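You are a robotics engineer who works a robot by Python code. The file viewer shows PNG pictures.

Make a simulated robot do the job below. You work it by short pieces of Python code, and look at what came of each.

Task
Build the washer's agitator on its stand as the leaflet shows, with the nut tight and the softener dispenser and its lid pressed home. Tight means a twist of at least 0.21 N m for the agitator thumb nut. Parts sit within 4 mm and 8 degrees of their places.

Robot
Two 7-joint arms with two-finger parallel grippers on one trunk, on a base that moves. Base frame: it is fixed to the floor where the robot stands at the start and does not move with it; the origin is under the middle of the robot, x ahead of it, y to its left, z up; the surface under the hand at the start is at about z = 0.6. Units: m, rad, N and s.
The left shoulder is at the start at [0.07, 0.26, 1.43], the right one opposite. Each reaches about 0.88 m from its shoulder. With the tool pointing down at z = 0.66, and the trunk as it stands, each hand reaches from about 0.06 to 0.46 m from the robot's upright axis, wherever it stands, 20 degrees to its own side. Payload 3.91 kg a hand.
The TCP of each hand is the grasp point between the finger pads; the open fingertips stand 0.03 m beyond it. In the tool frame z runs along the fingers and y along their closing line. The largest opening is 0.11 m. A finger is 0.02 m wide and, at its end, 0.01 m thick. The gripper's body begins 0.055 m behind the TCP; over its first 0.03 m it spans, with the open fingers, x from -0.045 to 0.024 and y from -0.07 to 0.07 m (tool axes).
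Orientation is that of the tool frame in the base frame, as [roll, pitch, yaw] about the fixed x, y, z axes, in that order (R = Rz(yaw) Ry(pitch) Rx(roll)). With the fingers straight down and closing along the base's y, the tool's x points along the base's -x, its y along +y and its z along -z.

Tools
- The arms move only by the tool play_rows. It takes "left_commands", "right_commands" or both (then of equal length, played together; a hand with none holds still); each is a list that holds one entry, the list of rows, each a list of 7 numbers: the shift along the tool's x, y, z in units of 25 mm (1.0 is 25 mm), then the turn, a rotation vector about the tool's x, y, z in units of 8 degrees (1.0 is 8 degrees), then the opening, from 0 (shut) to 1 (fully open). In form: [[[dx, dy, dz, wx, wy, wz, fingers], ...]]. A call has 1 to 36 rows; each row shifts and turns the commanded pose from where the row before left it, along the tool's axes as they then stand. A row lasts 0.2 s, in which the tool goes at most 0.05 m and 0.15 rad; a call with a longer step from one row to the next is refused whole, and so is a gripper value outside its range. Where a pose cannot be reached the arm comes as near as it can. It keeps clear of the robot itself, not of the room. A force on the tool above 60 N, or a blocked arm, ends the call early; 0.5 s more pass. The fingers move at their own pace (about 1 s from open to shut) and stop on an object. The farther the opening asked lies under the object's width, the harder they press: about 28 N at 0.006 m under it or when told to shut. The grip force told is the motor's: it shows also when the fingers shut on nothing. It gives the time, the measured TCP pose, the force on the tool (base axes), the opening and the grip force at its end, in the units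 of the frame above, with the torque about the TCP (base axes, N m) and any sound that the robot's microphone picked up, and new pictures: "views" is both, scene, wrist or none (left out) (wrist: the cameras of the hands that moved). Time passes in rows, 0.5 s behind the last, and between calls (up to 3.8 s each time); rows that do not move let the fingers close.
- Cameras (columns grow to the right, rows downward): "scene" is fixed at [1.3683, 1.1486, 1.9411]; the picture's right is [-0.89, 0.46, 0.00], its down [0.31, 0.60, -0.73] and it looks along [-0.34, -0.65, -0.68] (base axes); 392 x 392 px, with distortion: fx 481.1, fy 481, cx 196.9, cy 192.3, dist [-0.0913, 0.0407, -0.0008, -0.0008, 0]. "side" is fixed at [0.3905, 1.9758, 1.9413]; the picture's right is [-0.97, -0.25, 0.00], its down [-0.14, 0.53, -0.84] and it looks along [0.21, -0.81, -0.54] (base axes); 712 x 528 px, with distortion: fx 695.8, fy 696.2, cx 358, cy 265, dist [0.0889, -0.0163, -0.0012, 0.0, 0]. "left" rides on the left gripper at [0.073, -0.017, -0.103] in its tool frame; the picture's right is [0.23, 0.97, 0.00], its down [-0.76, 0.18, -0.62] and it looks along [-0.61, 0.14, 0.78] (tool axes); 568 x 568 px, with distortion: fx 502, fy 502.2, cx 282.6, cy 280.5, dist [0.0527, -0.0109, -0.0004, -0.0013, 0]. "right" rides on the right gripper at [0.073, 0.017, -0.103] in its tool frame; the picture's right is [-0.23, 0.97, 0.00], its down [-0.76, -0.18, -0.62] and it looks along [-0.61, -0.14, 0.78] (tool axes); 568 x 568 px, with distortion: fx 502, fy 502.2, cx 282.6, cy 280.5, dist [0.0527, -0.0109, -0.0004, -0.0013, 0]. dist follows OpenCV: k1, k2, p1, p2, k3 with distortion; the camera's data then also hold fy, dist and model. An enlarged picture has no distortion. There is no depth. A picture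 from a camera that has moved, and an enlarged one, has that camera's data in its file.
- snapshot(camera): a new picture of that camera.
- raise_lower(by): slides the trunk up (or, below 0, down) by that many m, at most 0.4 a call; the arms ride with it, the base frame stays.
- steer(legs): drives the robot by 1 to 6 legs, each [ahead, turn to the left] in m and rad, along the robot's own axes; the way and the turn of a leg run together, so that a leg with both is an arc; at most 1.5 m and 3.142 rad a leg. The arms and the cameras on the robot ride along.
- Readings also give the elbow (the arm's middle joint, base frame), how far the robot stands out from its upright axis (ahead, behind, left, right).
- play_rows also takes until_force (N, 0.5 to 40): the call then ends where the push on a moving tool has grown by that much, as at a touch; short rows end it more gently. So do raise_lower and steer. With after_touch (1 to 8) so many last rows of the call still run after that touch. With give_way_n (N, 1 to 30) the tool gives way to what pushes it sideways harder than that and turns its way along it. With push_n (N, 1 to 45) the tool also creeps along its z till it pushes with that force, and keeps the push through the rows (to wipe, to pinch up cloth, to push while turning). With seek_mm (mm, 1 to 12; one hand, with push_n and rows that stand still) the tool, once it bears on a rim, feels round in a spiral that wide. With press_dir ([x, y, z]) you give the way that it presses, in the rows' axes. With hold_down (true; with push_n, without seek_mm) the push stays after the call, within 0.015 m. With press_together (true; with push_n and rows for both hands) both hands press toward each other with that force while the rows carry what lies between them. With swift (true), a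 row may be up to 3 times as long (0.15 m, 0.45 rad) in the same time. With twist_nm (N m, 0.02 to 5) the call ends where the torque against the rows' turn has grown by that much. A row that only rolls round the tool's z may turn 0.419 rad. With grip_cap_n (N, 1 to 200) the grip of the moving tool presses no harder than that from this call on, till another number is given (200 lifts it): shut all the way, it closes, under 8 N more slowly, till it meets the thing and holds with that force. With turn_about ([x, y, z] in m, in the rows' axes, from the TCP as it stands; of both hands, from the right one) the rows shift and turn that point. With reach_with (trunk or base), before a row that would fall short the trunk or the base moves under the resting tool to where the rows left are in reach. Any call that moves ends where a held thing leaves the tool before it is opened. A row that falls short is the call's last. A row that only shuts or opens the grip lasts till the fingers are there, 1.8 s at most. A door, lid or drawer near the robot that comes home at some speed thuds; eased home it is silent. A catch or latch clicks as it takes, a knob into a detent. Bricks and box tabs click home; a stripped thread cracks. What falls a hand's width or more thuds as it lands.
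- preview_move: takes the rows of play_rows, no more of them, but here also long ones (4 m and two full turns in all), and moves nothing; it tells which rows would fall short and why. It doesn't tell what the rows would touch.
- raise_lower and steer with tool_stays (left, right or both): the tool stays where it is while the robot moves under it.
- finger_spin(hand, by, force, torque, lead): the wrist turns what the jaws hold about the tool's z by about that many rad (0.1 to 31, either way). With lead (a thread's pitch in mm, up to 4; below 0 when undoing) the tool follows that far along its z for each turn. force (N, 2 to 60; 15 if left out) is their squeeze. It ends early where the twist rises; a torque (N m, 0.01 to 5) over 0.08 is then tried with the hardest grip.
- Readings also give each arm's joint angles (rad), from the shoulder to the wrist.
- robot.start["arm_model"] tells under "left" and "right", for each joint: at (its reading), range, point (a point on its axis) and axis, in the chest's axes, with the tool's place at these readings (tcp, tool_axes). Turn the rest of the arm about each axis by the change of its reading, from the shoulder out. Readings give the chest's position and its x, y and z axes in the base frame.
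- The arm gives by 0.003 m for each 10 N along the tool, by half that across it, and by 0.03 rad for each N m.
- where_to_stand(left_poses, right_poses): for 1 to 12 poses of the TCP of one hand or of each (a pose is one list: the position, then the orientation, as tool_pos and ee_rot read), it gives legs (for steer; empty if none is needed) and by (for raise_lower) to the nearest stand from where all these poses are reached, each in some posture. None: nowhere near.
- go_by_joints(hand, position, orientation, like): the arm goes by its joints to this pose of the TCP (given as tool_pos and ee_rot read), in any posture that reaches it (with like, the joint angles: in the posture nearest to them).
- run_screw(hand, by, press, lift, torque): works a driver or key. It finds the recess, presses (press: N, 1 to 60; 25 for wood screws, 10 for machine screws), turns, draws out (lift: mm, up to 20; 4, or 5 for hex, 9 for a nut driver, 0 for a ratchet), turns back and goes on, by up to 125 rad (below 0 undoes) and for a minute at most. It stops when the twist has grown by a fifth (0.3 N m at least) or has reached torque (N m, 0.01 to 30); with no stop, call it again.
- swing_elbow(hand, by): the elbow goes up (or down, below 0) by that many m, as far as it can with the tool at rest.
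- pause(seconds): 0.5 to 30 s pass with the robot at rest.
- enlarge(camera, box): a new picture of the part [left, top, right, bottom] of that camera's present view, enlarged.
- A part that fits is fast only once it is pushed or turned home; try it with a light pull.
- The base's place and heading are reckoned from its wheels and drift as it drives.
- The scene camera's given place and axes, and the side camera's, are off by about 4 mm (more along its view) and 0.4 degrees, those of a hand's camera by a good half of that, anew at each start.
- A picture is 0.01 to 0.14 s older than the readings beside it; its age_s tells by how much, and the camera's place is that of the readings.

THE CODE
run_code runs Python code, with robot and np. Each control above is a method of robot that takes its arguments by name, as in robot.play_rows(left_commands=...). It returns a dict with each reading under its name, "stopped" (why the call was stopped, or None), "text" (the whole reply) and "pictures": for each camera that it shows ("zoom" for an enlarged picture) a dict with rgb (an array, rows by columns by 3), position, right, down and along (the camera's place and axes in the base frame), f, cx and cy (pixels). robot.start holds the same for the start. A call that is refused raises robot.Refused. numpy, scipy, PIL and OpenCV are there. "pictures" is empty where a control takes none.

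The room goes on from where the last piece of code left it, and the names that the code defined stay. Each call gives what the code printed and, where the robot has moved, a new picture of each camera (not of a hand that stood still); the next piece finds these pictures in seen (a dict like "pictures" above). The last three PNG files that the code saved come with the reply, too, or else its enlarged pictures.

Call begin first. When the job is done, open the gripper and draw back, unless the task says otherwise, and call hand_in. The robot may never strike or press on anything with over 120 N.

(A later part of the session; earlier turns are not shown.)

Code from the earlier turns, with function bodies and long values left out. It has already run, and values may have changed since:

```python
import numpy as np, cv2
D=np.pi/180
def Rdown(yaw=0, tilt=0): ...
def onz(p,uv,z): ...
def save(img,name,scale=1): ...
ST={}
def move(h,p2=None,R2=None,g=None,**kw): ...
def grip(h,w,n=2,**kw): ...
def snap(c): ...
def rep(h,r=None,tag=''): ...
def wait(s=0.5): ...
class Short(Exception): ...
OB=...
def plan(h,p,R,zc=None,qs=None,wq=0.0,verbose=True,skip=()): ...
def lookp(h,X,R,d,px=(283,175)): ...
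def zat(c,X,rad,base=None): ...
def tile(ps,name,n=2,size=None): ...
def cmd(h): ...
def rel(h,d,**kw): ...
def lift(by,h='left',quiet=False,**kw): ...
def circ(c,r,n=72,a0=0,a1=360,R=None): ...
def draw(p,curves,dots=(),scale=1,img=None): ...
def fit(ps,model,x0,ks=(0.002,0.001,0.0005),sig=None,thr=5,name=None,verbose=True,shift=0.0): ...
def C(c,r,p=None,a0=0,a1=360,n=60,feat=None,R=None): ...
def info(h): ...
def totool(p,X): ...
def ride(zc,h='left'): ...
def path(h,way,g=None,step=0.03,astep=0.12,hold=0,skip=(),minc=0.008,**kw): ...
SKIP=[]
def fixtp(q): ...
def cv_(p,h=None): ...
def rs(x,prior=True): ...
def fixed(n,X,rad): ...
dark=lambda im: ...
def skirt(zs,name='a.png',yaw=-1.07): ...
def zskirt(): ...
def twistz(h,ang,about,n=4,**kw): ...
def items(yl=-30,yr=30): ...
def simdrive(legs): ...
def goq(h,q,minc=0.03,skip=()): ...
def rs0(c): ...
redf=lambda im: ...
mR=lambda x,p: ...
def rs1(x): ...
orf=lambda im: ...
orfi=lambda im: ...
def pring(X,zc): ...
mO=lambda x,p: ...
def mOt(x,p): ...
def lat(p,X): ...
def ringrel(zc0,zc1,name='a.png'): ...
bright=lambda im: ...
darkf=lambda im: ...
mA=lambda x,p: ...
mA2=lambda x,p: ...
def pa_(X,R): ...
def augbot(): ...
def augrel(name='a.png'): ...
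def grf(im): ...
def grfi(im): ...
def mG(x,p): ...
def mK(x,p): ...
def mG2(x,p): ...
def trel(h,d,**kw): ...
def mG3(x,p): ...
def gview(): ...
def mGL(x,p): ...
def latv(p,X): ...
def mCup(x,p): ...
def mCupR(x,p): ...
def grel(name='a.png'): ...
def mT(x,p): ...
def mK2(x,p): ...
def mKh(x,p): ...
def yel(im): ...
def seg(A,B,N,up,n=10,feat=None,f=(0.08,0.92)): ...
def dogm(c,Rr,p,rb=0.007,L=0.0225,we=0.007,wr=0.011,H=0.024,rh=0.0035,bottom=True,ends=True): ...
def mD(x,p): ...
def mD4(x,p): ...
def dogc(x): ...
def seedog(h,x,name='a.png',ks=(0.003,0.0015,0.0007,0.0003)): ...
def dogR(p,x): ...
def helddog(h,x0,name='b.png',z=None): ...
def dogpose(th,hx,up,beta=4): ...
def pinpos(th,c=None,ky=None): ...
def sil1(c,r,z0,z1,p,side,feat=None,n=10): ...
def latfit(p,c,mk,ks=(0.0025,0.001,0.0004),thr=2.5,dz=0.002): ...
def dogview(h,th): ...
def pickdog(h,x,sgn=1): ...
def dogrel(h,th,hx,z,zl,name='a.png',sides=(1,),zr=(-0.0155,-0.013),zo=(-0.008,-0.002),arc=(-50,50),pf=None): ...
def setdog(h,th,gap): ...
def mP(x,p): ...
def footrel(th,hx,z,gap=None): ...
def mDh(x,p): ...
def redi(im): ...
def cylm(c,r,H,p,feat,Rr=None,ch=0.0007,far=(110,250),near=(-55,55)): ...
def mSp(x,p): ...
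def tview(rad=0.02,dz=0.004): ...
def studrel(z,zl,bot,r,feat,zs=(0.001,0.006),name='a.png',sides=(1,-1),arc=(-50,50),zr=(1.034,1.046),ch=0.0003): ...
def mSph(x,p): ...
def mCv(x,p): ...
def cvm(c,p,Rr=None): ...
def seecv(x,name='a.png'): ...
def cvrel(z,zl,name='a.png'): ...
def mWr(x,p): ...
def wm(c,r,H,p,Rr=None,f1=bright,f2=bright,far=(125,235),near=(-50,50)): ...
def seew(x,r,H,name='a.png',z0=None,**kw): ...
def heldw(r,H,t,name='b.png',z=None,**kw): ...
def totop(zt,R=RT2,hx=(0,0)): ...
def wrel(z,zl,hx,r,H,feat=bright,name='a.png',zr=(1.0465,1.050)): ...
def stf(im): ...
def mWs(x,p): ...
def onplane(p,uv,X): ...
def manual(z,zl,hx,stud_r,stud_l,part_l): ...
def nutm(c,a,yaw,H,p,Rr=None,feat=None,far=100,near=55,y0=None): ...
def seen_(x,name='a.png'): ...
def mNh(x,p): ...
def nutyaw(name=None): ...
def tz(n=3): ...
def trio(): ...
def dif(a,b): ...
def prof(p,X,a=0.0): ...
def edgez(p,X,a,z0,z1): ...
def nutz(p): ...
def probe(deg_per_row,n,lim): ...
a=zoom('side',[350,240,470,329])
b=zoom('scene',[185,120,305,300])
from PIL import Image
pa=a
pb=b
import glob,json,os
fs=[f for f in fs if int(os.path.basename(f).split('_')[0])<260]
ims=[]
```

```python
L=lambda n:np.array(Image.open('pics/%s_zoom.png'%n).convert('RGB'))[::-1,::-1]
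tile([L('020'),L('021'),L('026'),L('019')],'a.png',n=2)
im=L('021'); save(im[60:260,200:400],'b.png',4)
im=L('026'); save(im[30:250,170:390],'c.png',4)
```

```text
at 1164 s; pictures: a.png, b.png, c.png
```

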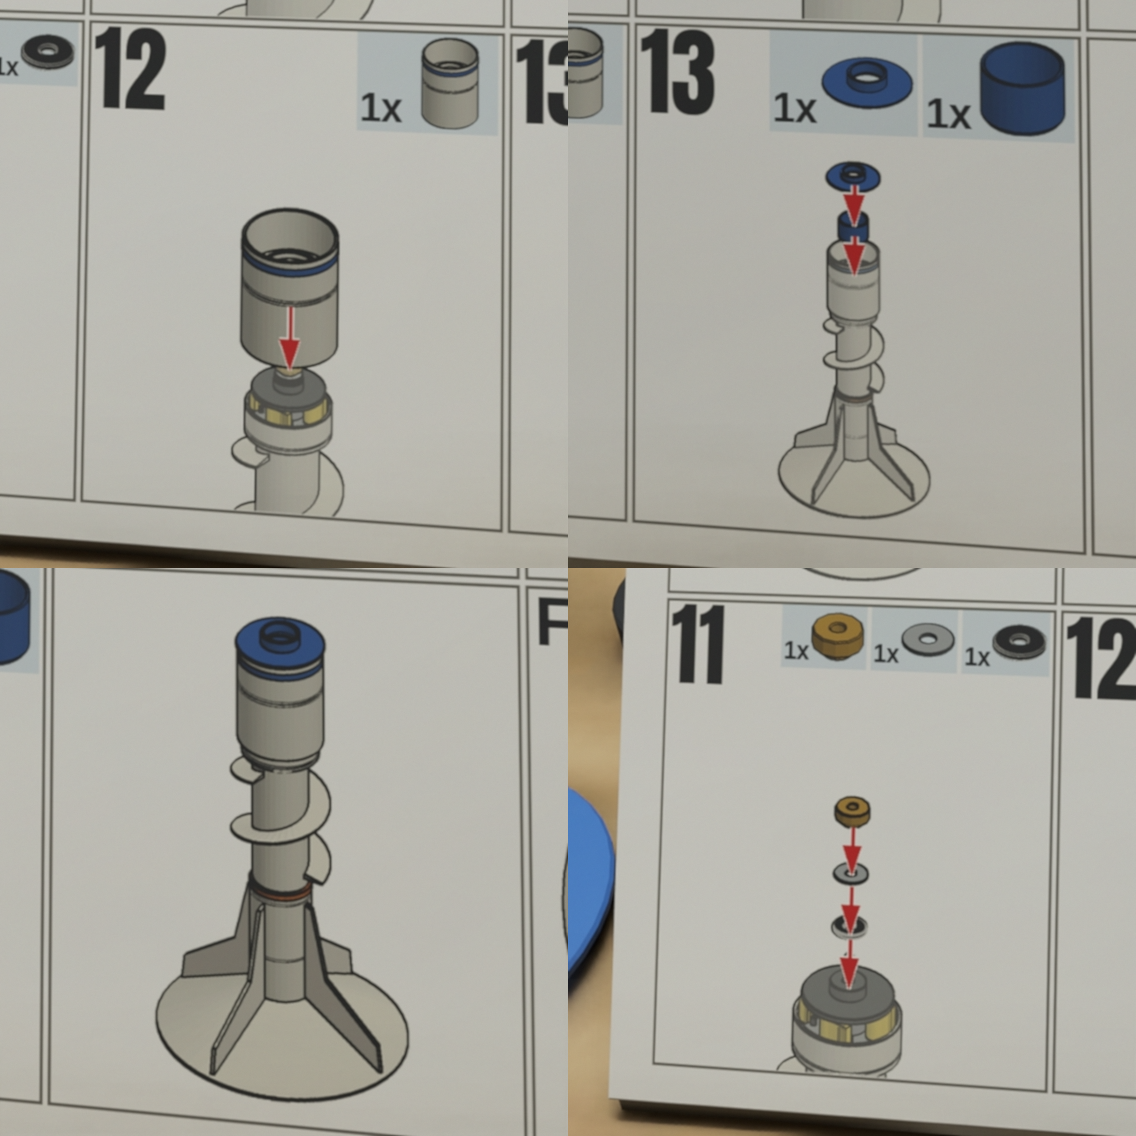

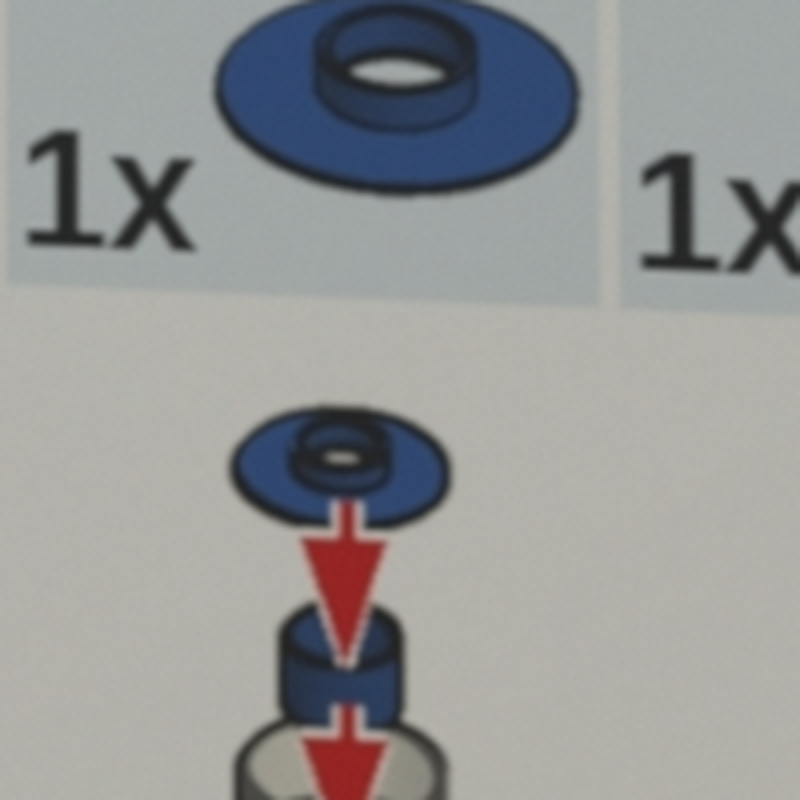

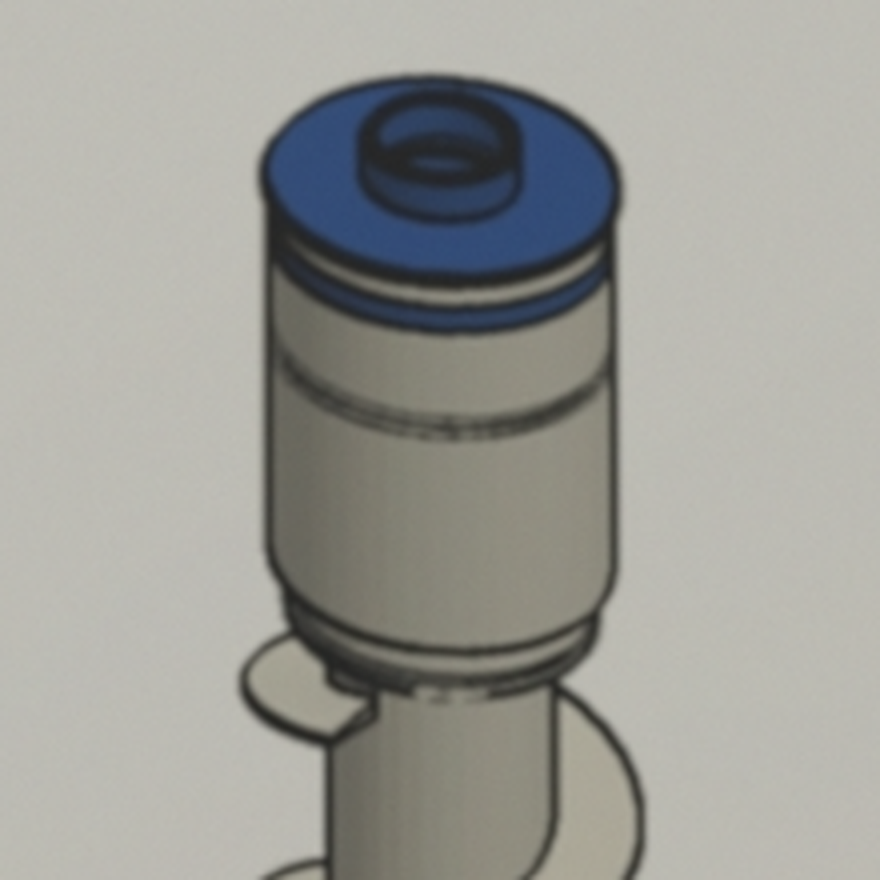

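```python
SKIP[:]=[]
DC=np.array([0.4982,0.6065,0.724])
path('left',[((0.49,0.615,0.95),Rdown(-45,0))])
ride(1.17,'left')
info('left'); info('right')
PD=[]
R=Rdown(-45,0)
move('left',(DC[0],DC[1],0.80),R); wait(0.5)
p=zat('left',DC,0.075); PD.append(p)
save(draw(p,[circ(DC,0.0518),circ(DC,0.048)]),'a.png')
```

```text
left t 1164.8 p [0.4908 0.6146 0.9489] ypt [-45.3  -0.3  -0. ] F [-0.2 -0.4 -0.6] T [0.01 0.   0.  ] w 0.11 gf 0.0 zc 1.2893 stop None
 left t 1167.2 p [0.4909 0.6149 0.9495] ypt [-45.2  -0.1  -0.1] F [-0.4  0.  -0.3] T [0.   0.02 0.03] w 0.11 gf 0.1 zc 1.1712 stop None
   q [1.84, 0.581, -1.84, 1.901, -1.388, 0.175, 1.913] (0.127, 'agi', 10)
   q [1.84, 0.581, -1.84, 1.901, -1.388, 0.175, 1.913] (0.127, 'agi', 10)
   q [1.73, 0.927, -1.649, 2.41, -0.81, -0.206, 1.932] (0.144, 'agi', 10)
 left t 1168.8 p [0.5    0.6044 0.7996] ypt [-45.3  -0.1  -0.1] F [-0.6 -0.7  0.3] T [-0.02 -0.01  0.02] w 0.11 gf 0.0 zc 1.1602 stop None
at 1169 s; pictures: scene, right, left, side, a.png
```

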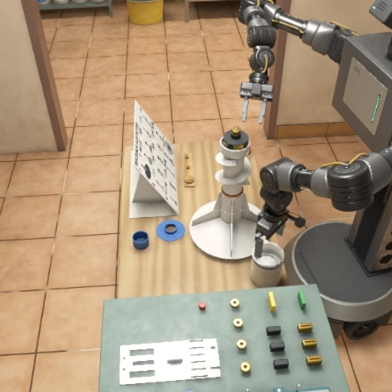

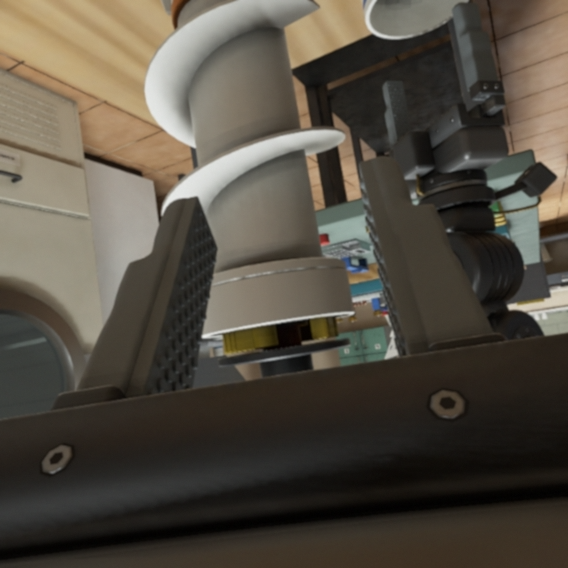

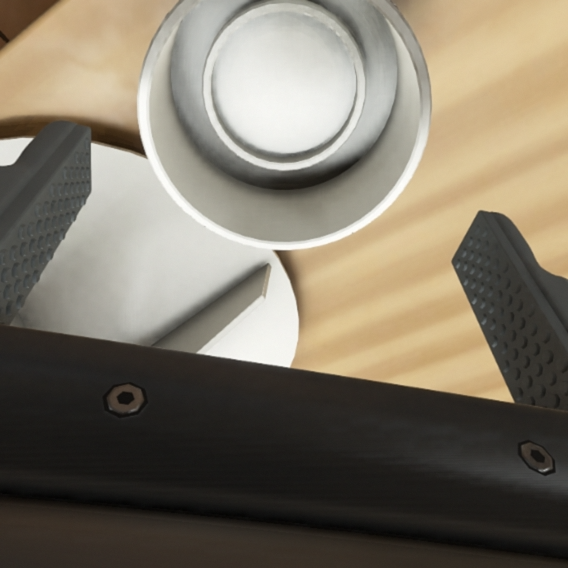

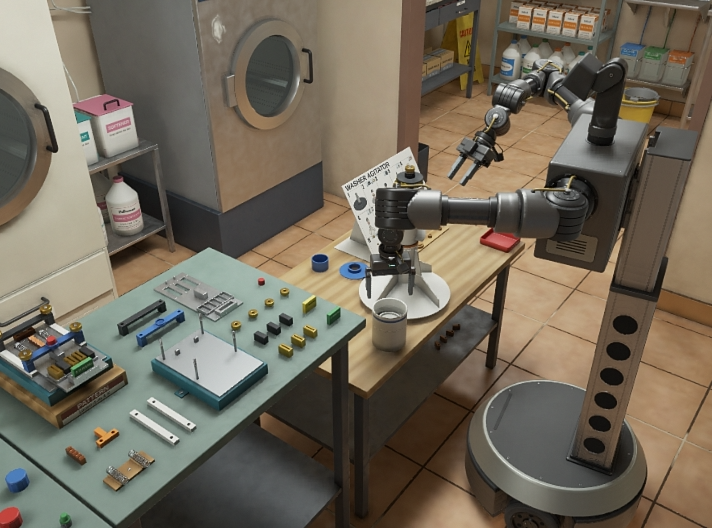

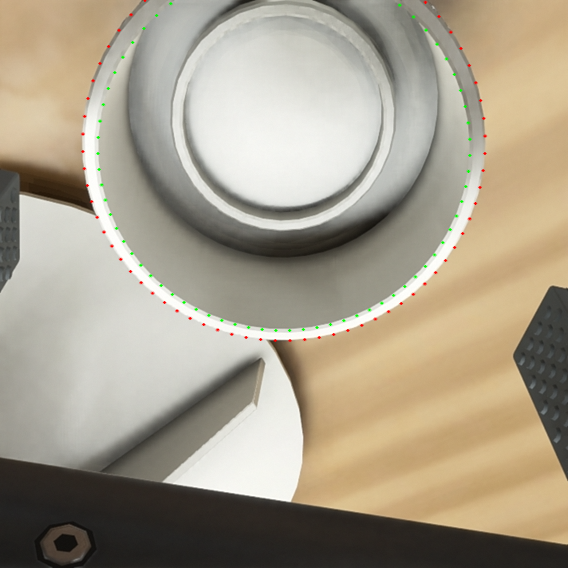

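```python
for yaw,tilt,d in ((-45,-20,0.21),(-45,5,0.2),(-90,0,0.2),(-10,0,0.2)):
    R=Rdown(yaw,tilt); P=lookp('left',DC+[0,0,-0.01],R,d,px=(290,170))
    print(np.round(P,3))
    try: move('left',P,R,quiet=True)
    except Short as e: print(e); continue
    wait(0.5); PD.append(zat('left',DC+[0,0,-0.01],0.07))
def mD(x,p):
    c=np.array([x[0],x[1],x[2]])
    return [C(c,x[3],p,90,270,n=50)]
x=fit(PD,mD,[DC[0],DC[1],0.724,0.0518],ks=(0.001,0.0006),name='a.png',shift=0.0005)
```

```text
[0.503 0.592 0.8  ]
[0.481 0.616 0.789]
[0.492 0.619 0.79 ]
[0.485 0.603 0.79 ]
fit [0.49751, 0.60691, 0.72407, 0.05148] n 250 med 0.044 mm inl 1.00 shifts [[0.0, -0.6], [0.1, -0.2], [0.2, 0.0], [0.4, 1.0], [-0.3, -0.2]]
at 1180 s; pictures: scene, left, side, a.png
```

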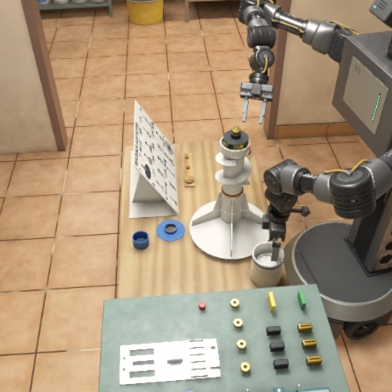

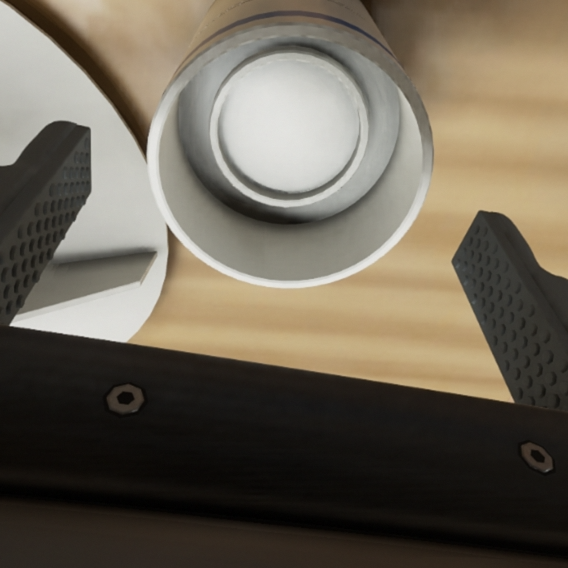

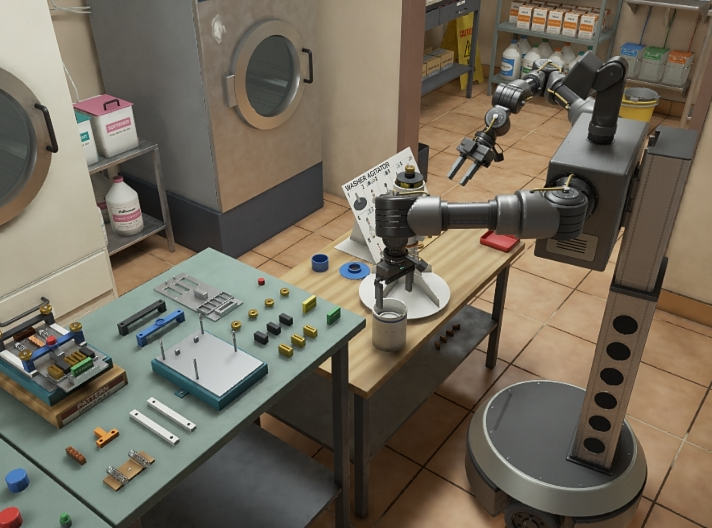

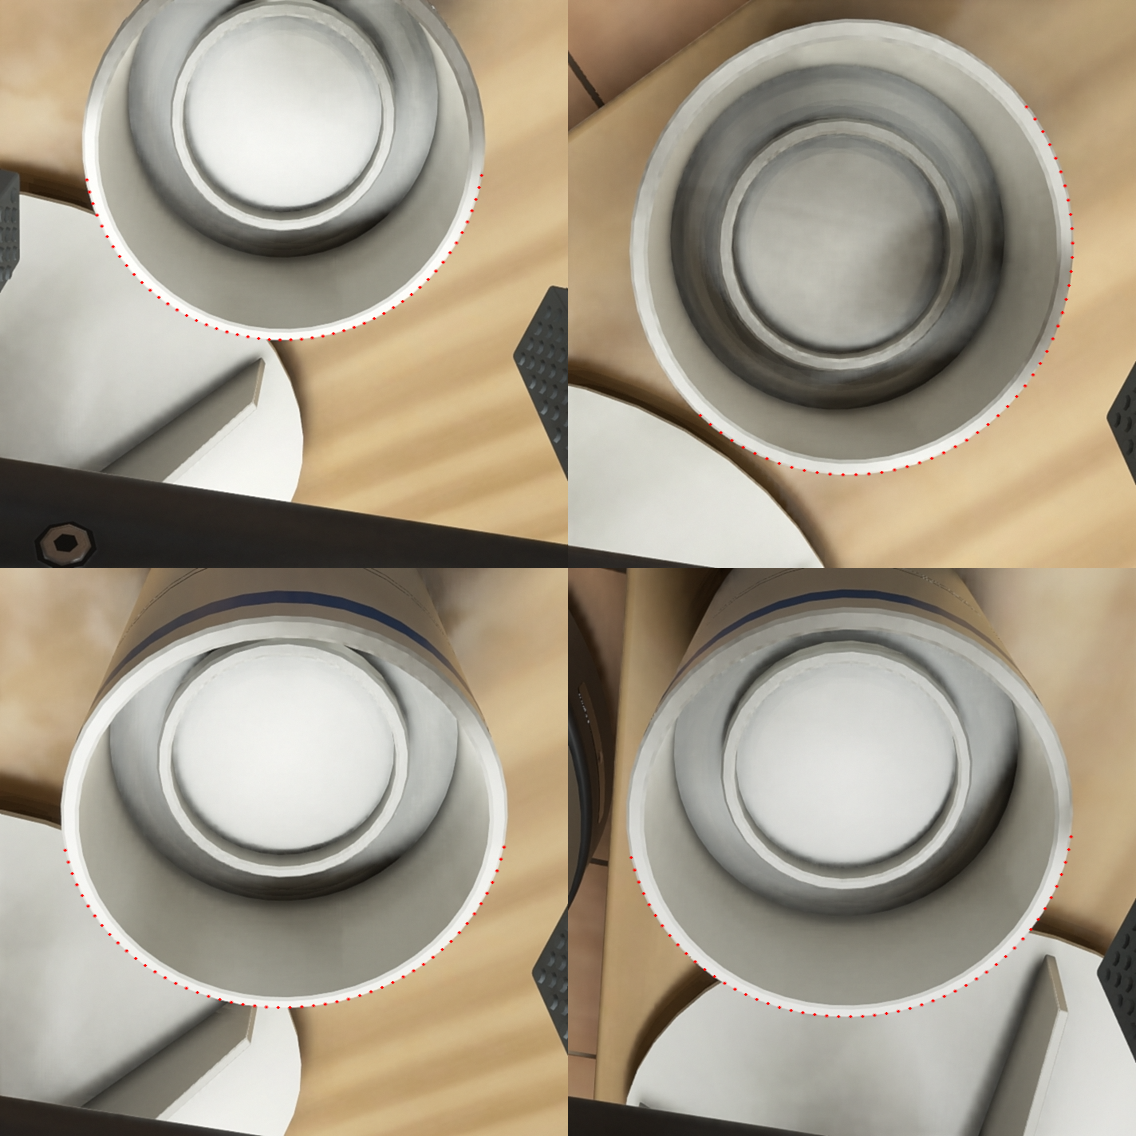

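```python
DC=np.array([0.4975,0.6069,0.7241])
def mD2(x,p):
    c=np.array([x[0],x[1],0.7241])
    f=lambda z:np.array([x[0],x[1],z])
    return [C(c,x[2],p,90,270,n=50),C(f(x[3]),x[4],p,90,270,n=40,feat=bright),C(f(x[5]),x[6],p,90,270,n=40,feat=darkf),C(f(x[3]),x[7],p,130,230,n=30,feat=darkf)]
x=fit(PD,mD2,[DC[0],DC[1],0.0515,0.680,0.0475,0.686,0.033,0.029],ks=(0.0012,0.0008,0.0005),thr=2,name='a.png',shift=0.0005,sig=[1e-3,1e-3,1e-3,1e-2,1e-2,1e-2,1e-2,1e-2])
```

```text
fit [0.4972, 0.60689, 0.05163, 0.67773, 0.04862, 0.68668, 0.0333, 0.0296] n 799 med 0.096 mm inl 0.84 shifts [[-0.1, -0.6], [-0.0, -0.2], [0.1, -0.1], [0.3, 1.1], [-0.5, -0.2]]
at 1180 s; pictures: a.png
```

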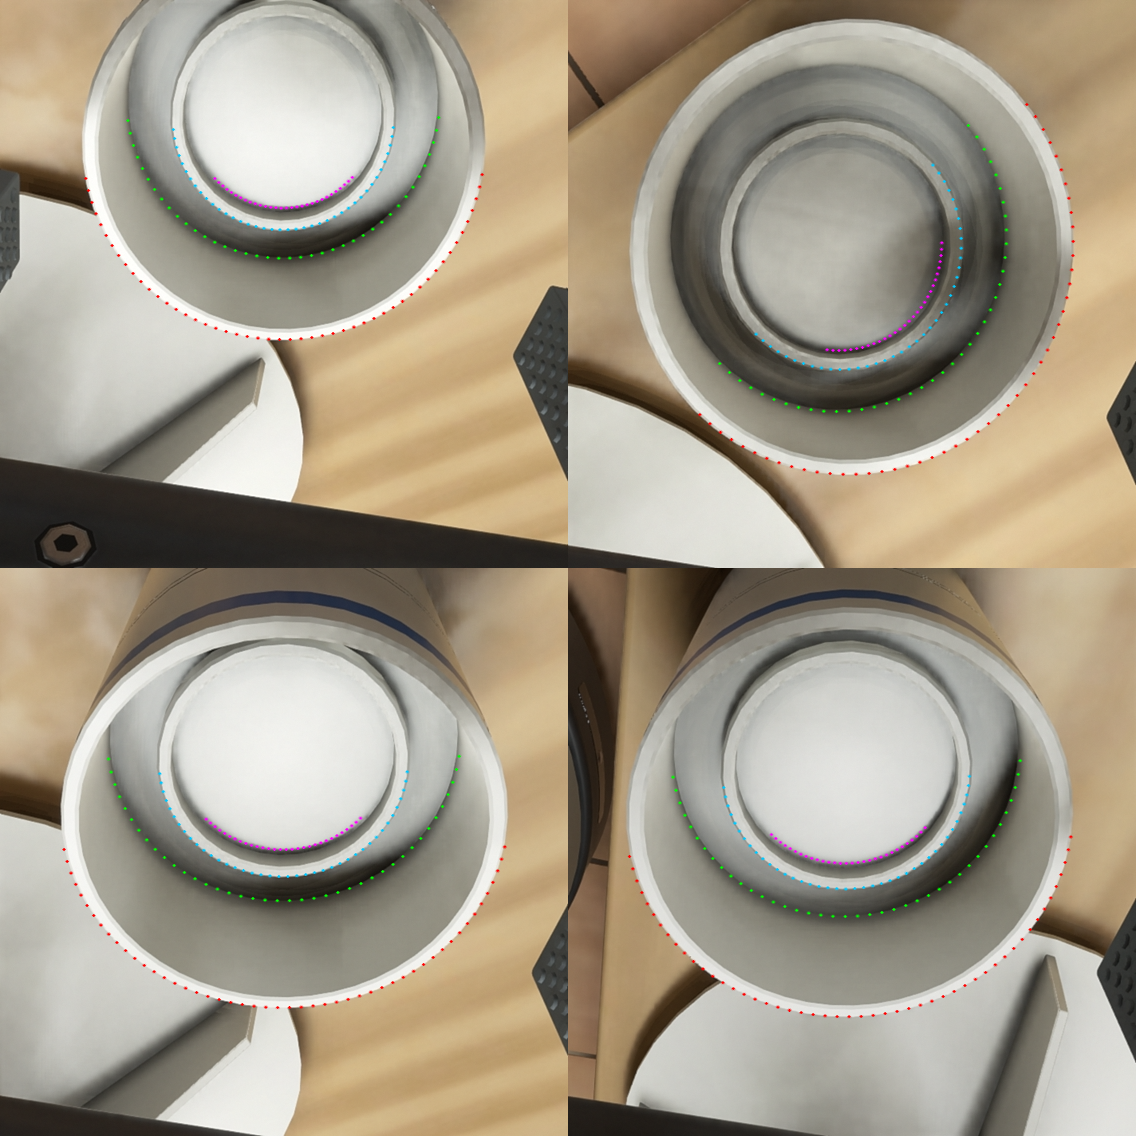

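```python
DFL=0.0464; DSR=0.0374
for yaw in (-60,-45,-30):
    for z,zc in ((1.21,1.38),(1.21,1.42),(1.10,1.38),(1.10,1.3)):
        print(yaw,z,end=' '); plan('left',(0.5875,0.386,z),Rdown(yaw,0),zc,qs=(-1.3,-1.0,-0.6),skip=('agi','agis'))
RG=Rdown(-45,0)
move('left',(DC[0],DC[1],0.762),RG,skip=('disp',)); wait(0.5)
p=snap('left')
x=fit([p],lambda x,p:[C(np.array([x[0],x[1],0.7241]),0.0516,p,90,270,n=50)],DC[:2],ks=(0.002,0.001,0.0006),name='a.png')
print('in tool',totool(p,[x[0],x[1],0.7241]))
```

```text
-60 1.21 plan left zc 1.38 cost 0.80 [ 1.95 -0.1  -1.93  1.26 -1.3   0.48  1.71] (0.456, 'agi3', 12)
-60 1.21 plan left zc 1.42 cost 0.79 [ 1.86 -0.1  -1.92  1.26 -1.3   0.39  1.71] (0.456, 'agi3', 12)
-60 1.1 plan left zc 1.38 cost 0.52 [ 1.83 -0.14 -2.16  1.3  -1.03  0.41  1.83] (0.346, 'agi3', 12)
-60 1.1 plan left zc 1.3 cost 0.79 [ 1.89 -0.1  -1.92  1.27 -1.3   0.41  1.71] (0.346, 'agi3', 12)
-45 1.21 plan left zc 1.38 cost 0.82 [ 1.95 -0.1  -1.93  1.26 -1.3   0.48  1.97] (0.456, 'agi3', 12)
-45 1.21 plan left zc 1.42 cost 0.81 [ 1.86 -0.1  -1.92  1.26 -1.3   0.39  1.97] (0.456, 'agi3', 12)
-45 1.1 plan left zc 1.38 cost 0.65 [ 1.75 -0.11 -1.98  1.25 -1.21  0.3   1.98] (0.346, 'agi3', 12)
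-45 1.1 plan left zc 1.3 cost 0.81 [ 1.89 -0.1  -1.92  1.27 -1.3   0.41  1.97] (0.346, 'agi3', 12)
-30 1.21 plan left zc 1.38 cost 0.84 [ 1.95 -0.1  -1.93  1.26 -1.3   0.48  2.23] (0.456, 'agi3', 12)
-30 1.21 plan left zc 1.42 cost 0.83 [ 1.86 -0.1  -1.92  1.26 -1.3   0.39  2.23] (0.456, 'agi3', 12)
-30 1.1 plan left zc 1.38 cost 0.58 [ 1.83 -0.14 -2.15  1.3  -1.04  0.4   2.35] (0.346, 'agi3', 12)
-30 1.1 plan left zc 1.3 cost 0.84 [ 1.89 -0.1  -1.92  1.27 -1.3   0.41  2.24] (0.346, 'agi3', 12)
 left t 1181.8 p [0.4978 0.6083 0.7624] ypt [-45.2  -0.2   0. ] F [0.2 0.1 0.8] T [-0.02 -0.03 -0.01] w 0.11 gf 0.1 zc 1.1641 stop None
fit [0.49586, 0.60678] n 50 med 0.081 mm inl 0.88
in tool [ 0.0002 -0.0016  0.0389]
at 1182 s; pictures: scene, left, side, a.png
```

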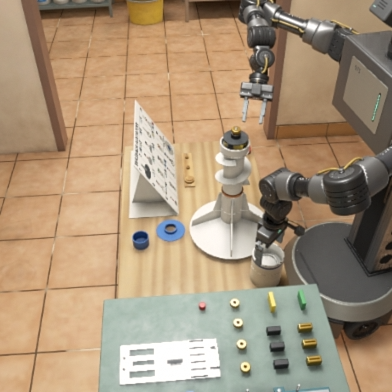

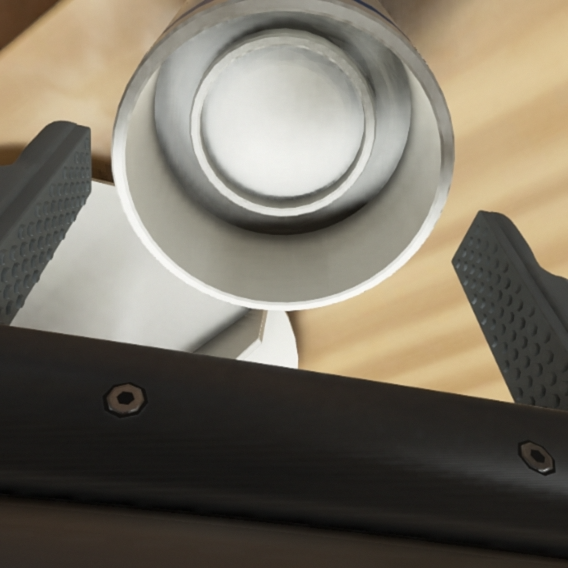

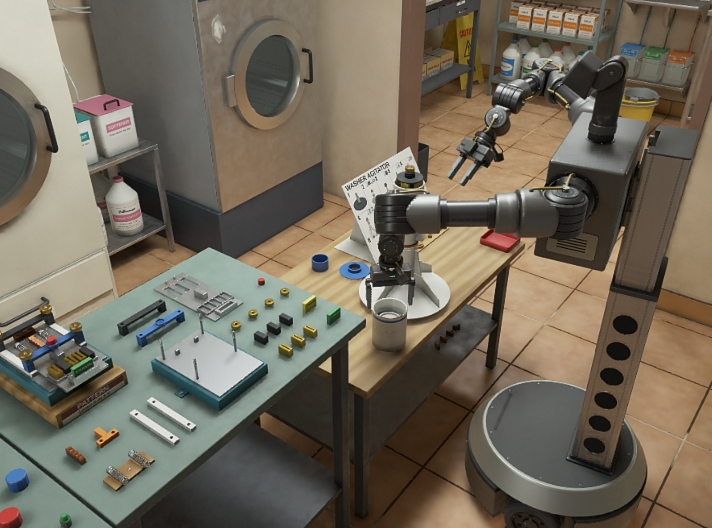

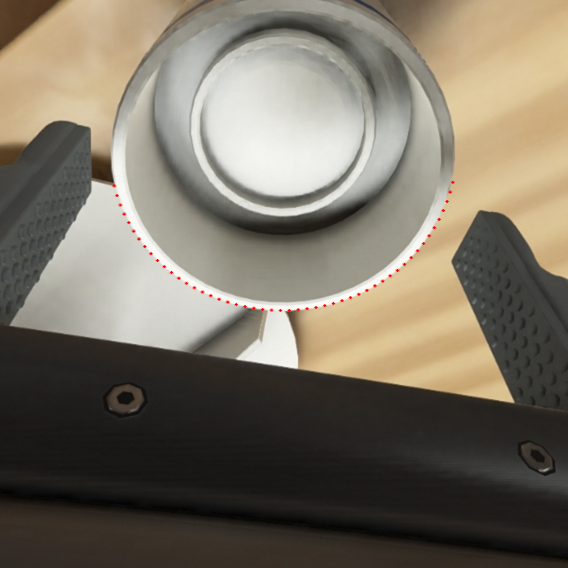

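```python
trel('left',(0,-0.0013,0),skip=('disp',))
r=rel('left',(0,0,-0.016),step=0.004,until_force=2.5,skip=('disp',)); wait(0.5)
p=snap('left')
x=fit([p],lambda x,p:[C(np.array([x[0],x[1],x[2]]),0.0516,p,70,290,n=60)],DC,ks=(0.002,0.001,0.0006),name='a.png',sig=[1,1,0.002])
print('in tool',totool(p,x))
```

```text
left t 1182.8 p [0.4968 0.608  0.763 ] ypt [-45.   -0.2   0. ] F [-0.   0.5 -0.3] T [ 0.01  0.   -0.01] w 0.11 gf 0.1 zc 1.1641 stop None
 left t 1184.1 p [0.4966 0.607  0.7472] ypt [-45.   -0.2   0. ] F [ 0.6  1.  -0.1] T [-0.03 -0.02  0.02] w 0.11 gf 0.1 zc 1.1641 stop None
fit [0.49736, 0.60558, 0.72298] n 60 med 0.061 mm inl 0.92
in tool [-0.0012  0.0005  0.0247]
at 1185 s; pictures: scene, left, side, a.png
```

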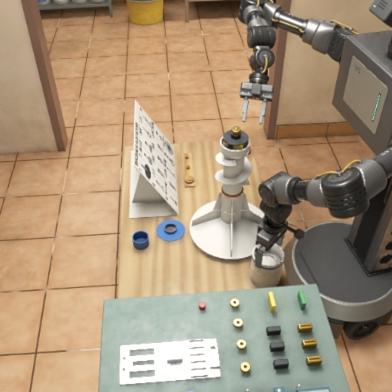

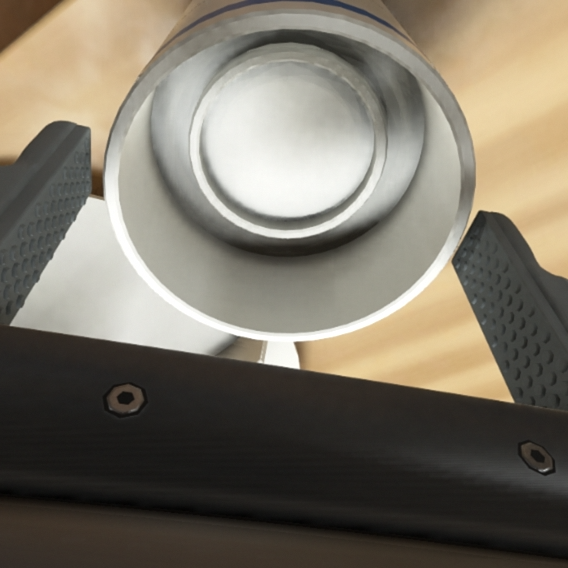

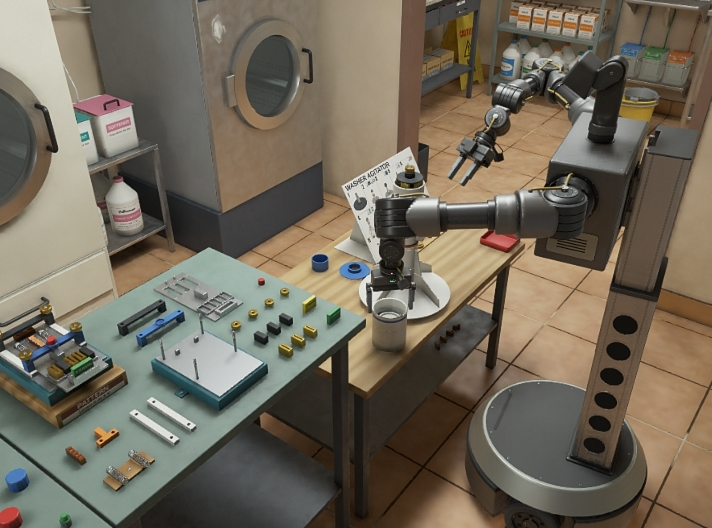

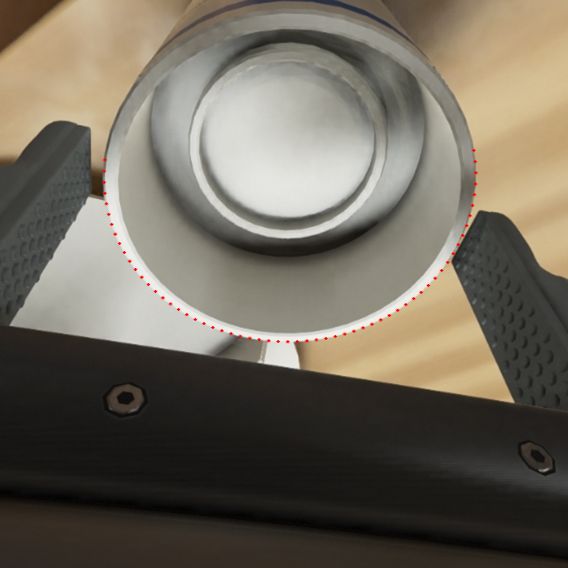

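```python
P=cmd('left')[0]; P[2]=0.702
r=move('left',P+RG@np.array([-0.0006,0,0]),RG,step=0.005,until_force=2.5,skip=('disp',)); wait(0.5)
p=snap('left')
def mDr(x,p):
    c=np.array([x[0],x[1],x[2]])
    return [C(c,0.0516,p,-50,50,n=30),C(c+[0,0,-DSR],0.0333,p,100,260,n=30,feat=darkf)]
x=fit([p],mDr,DC,ks=(0.002,0.001,0.0006),name='a.png',sig=[1,1,0.002])
print('in tool',totool(p,x))
```

```text
left t 1186.8 p [0.4971 0.6064 0.7037] ypt [-45.   -0.2   0. ] F [ 0.5 -0.6 -0.3] T [ 0.03 -0.01  0.  ] w 0.11 gf 0.0 zc 1.1641 stop None
fit [0.49633, 0.60549, 0.72225] n 49 med 0.065 mm inl 0.96
in tool [-0.0005  0.0005 -0.019 ]
at 1187 s; pictures: scene, left, side, a.png
```

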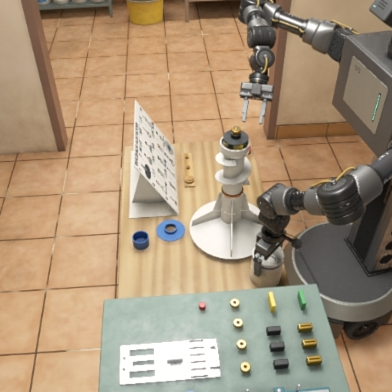

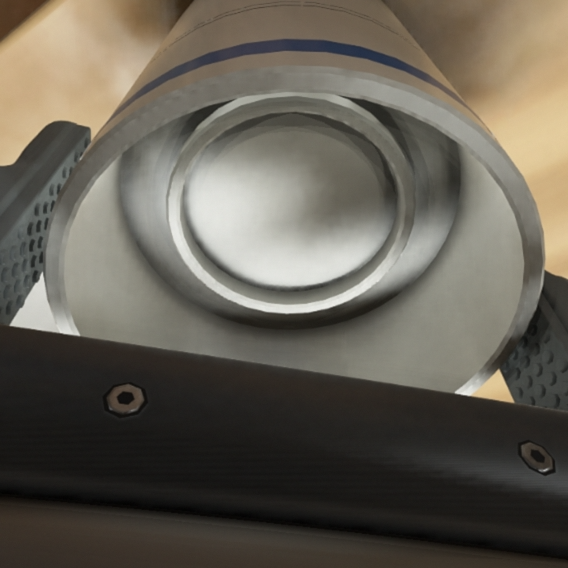

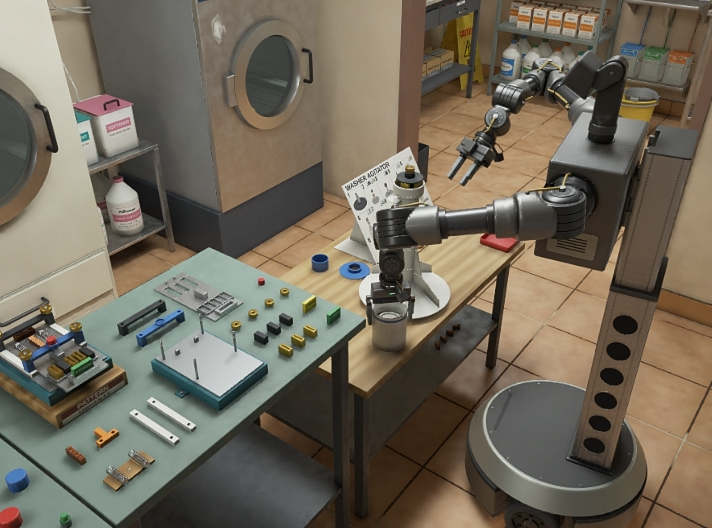

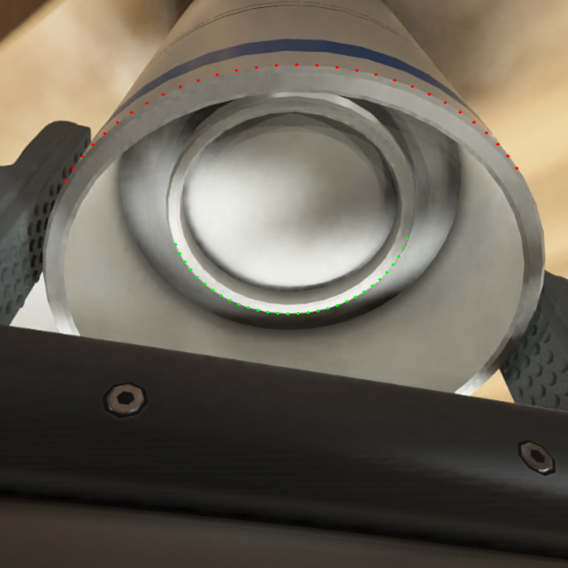

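```python
grip('left',0.094,6,grip_cap_n=200)
p0=snap('left')
rel('left',(0,0,0.03),step=0.006,skip=('disp',)); r=wait(1.0); rep('left',r)
p=snap('left')
x=fit([p],mDr,p['tp']+[0,0,0.019],ks=(0.002,0.001,0.0006),name='a.png',sig=[1,1,0.002])
print('in tool',totool(p,x)); DT=totool(p,x); PREF=p
```

```text
left t 1188.9 p [0.4972 0.6062 0.704 ] ypt [-45.   -0.2   0. ] F [-0.2 -1.1  0.5] T [ 0.06 -0.02  0.01] w 0.1032 gf 25.5 zc 1.1641 stop None
   > left_mean force: [0.04, 0.34, 0.44]
   > right_mean force: [-0.17, 0.05, -0.07]
 left t 1190.4 p [0.4967 0.6065 0.7335] ypt [-45.   -0.2   0. ] F [ 0.5 -0.1 -1.6] T [-0.   -0.02 -0.03] w 0.1032 gf 25.9 zc 1.1673 stop None
 left t 1191.4 p [0.4969 0.6065 0.7337] ypt [-45.   -0.2   0. ] F [ 0.7  0.7 -0.9] T [ 0.04 -0.03 -0.01] w 0.1032 gf 25.5 zc 1.1673 stop None
   > left_mean force: [-0.09, 0.05, -1.72]
   > right_mean force: [-0.12, -0.08, -0.13]
fit [0.49411, 0.60529, 0.75618] n 50 med 0.137 mm inl 0.78
in tool [ 0.0017 -0.0006 -0.0213]
at 1191 s; pictures: scene, left, side, a.png
```

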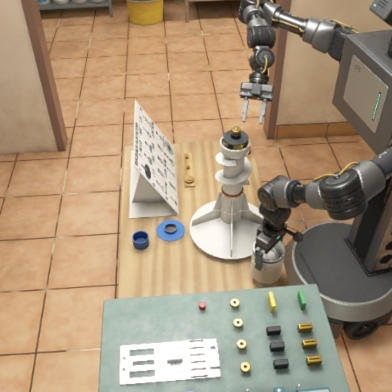

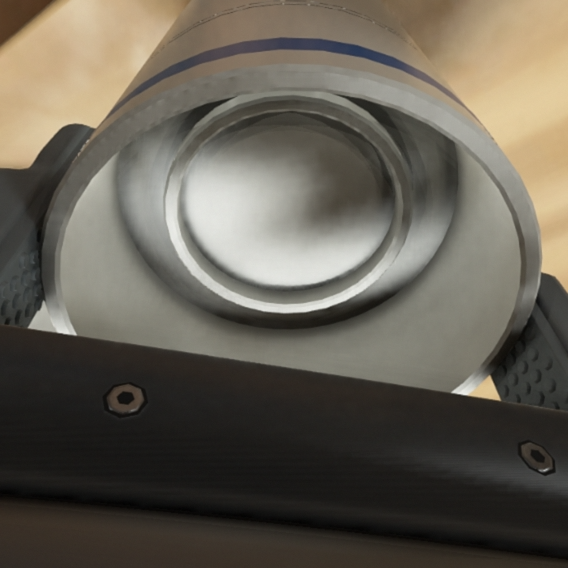

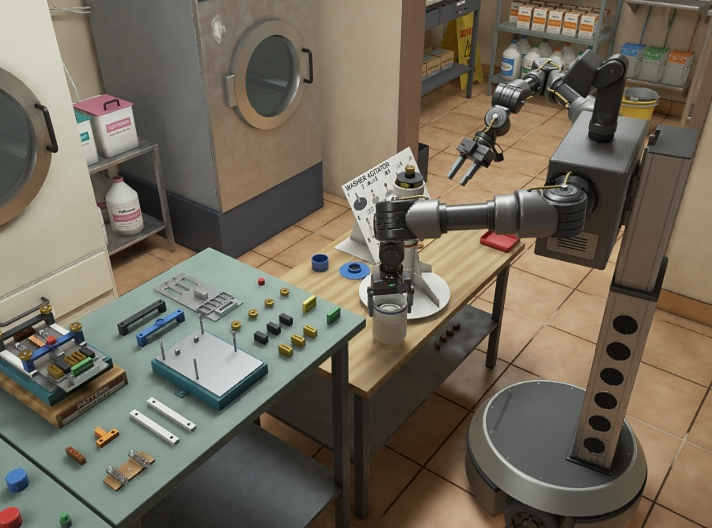

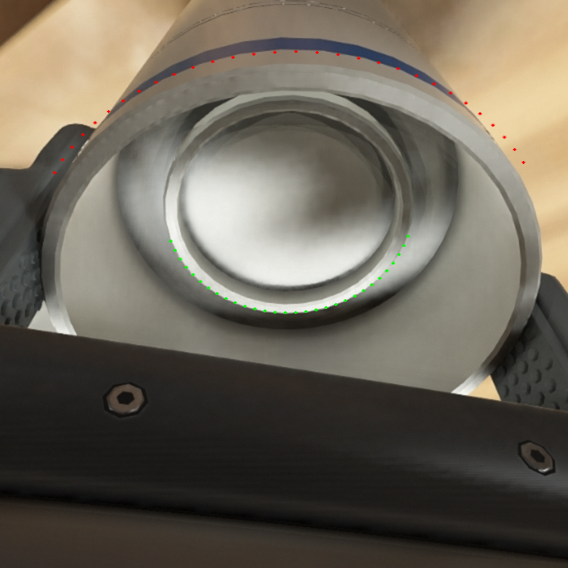

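```python
DT=np.array([-0.0003,0,-0.0195]); OB.pop('disp')
lift(1.40-ST['chest position'][2])
path('left',[((0.49,0.60,1.10),RG),((0.50,0.58,1.21),RG)],step=0.02)
info('left')
AXC=np.array([0.5875,0.386])
for yaw in (20,35,50,65,80):
    for tilt in (50,60):
        R=Rdown(yaw,tilt); P=lookp('right',(AXC[0],AXC[1],1.03),R,0.27,px=(283,220))
        print(yaw,tilt,np.round(P,3),end=' '); plan('right',P,R,qs=(-1.1,-0.6,0))
```

```text
left t 1195.1 p [0.4975 0.6063 0.9647] ypt [-45.   -0.2   0. ] F [-0.4 -0.5 -1.9] T [ 0.01  0.   -0.03] w 0.1032 gf 25.7 zc 1.3961 stop None
 left t 1198.4 p [0.4956 0.5792 1.2113] ypt [-45.   -0.1   0.1] F [ 0.6  0.7 -1.6] T [0.01 0.   0.02] w 0.1032 gf 25.7 zc 1.3964 stop None
   q [2.014, 0.466, -1.981, 1.909, -1.253, 0.305, 2.021] (0.251, 'agis', 10)
20 50 [0.452 0.353 1.061] plan right zc None cost 0.60 [ 0.94  0.29 -1.74  2.22 -0.   -1.79  1.62] (0.142, 'agi', 12)
20 60 [0.449 0.351 1.037] plan right zc None cost 0.88 [-0.34 -0.34 -0.68  2.14  0.77 -0.67 -0.8 ] (0.134, 'agi', 12)
35 50 [0.465 0.319 1.061] plan right zc None cost 0.34 [ 0.9   0.52 -1.65  2.31 -0.05 -1.46  1.41] (0.142, 'agi', 12)
35 60 [0.463 0.317 1.037] plan right zc None cost 0.33 [-0.29 -0.12 -0.43  2.24  0.13 -0.97 -0.33] (0.134, 'agi', 12)
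50 50 [0.487 0.289 1.061] plan right zc None cost 0.29 [ 1.15  0.69 -1.83  2.29 -0.21 -1.03  1.55] (0.142, 'agi', 12)
50 60 [0.485 0.287 1.037] plan right zc None cost 0.16 [ 0.35  0.68 -1.09  2.23 -0.   -0.85  0.73] (0.134, 'agi', 12)
65 50 [0.515 0.267 1.061] plan right zc None cost 0.17 [ 1.27  0.81 -1.9   2.18 -0.22 -0.57  1.4 ] (0.142, 'agi', 12)
65 60 [0.514 0.264 1.037] plan right zc None cost 0.09 [ 0.92  0.87 -1.67  2.11 -0.   -0.44  1.04] (0.134, 'agi', 12)
80 50 [0.549 0.252 1.061] plan right zc None cost 0.11 [ 1.05  0.85 -1.42  1.97 -0.59 -0.16  1.16] (0.142, 'agi', 12)
80 60 [0.548 0.249 1.037] plan right zc None cost 0.06 [ 1.24  0.85 -1.98  1.9  -0.   -0.    1.1 ] (0.134, 'agi', 12)
at 1198 s; pictures: scene, right, left, side
```

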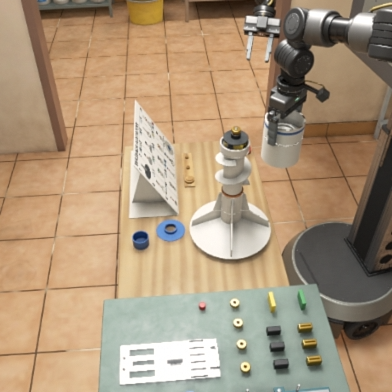

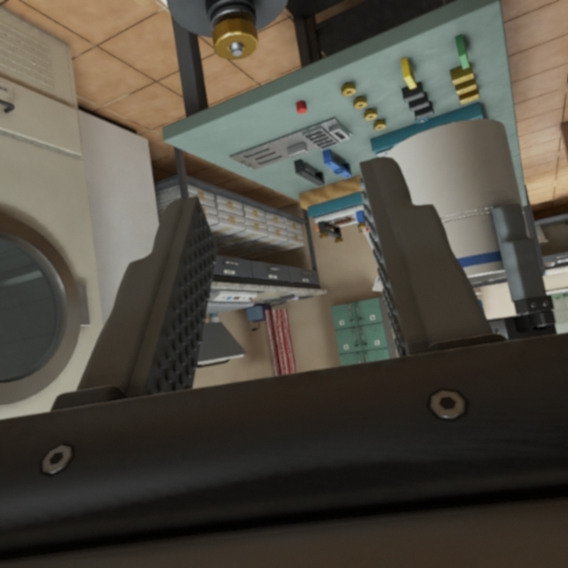

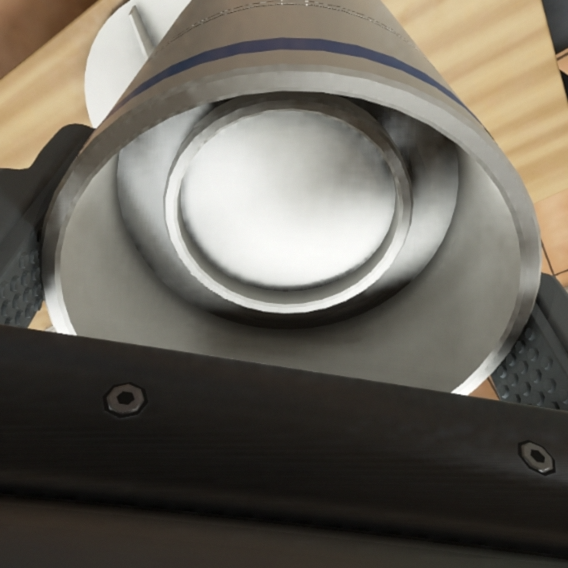

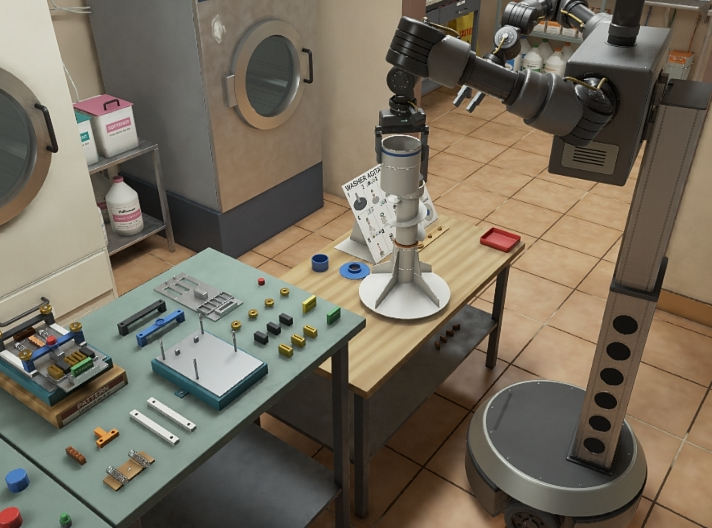

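```python
RWR=Rdown(52,56); PWR=lookp('right',(AXC[0],AXC[1],1.03),RWR,0.28,px=(283,200)); print(PWR)
path('right',[((0.49,0.25,1.12),Rdown(60,50),1.0),(PWR,RWR,1.0)])
info('right')
path('left',[((0.55,0.48,1.21),RG),((AXC[0]+0.001,AXC[1],1.21),RG)],step=0.015); wait(0.5)
info('left')
```

```text
[0.4838 0.276  1.0578]
 right t 1201.0 p [0.484  0.2778 1.0615] ypt [51.8 55.9  0.1] F [0.5 0.2 0.3] T [-0.01  0.04  0.  ] w 0.1099 gf 0.0 zc 1.3962 stop None
   q [0.829, 0.789, -1.58, 2.299, 0.017, -0.923, 1.091] (0.152, 'agi', 12)
 left t 1204.6 p [0.5932 0.3874 1.2099] ypt [-44.9   0.5  -0.1] F [ 0.3  0.3 -1.6] T [0.   0.   0.02] w 0.1032 gf 25.2 zc 1.3948 stop None
   q [1.937, -0.103, -1.969, 1.267, -1.253, 0.475, 1.984] (0.191, 'agis', 13)
at 1205 s; pictures: scene, right, left, side
```

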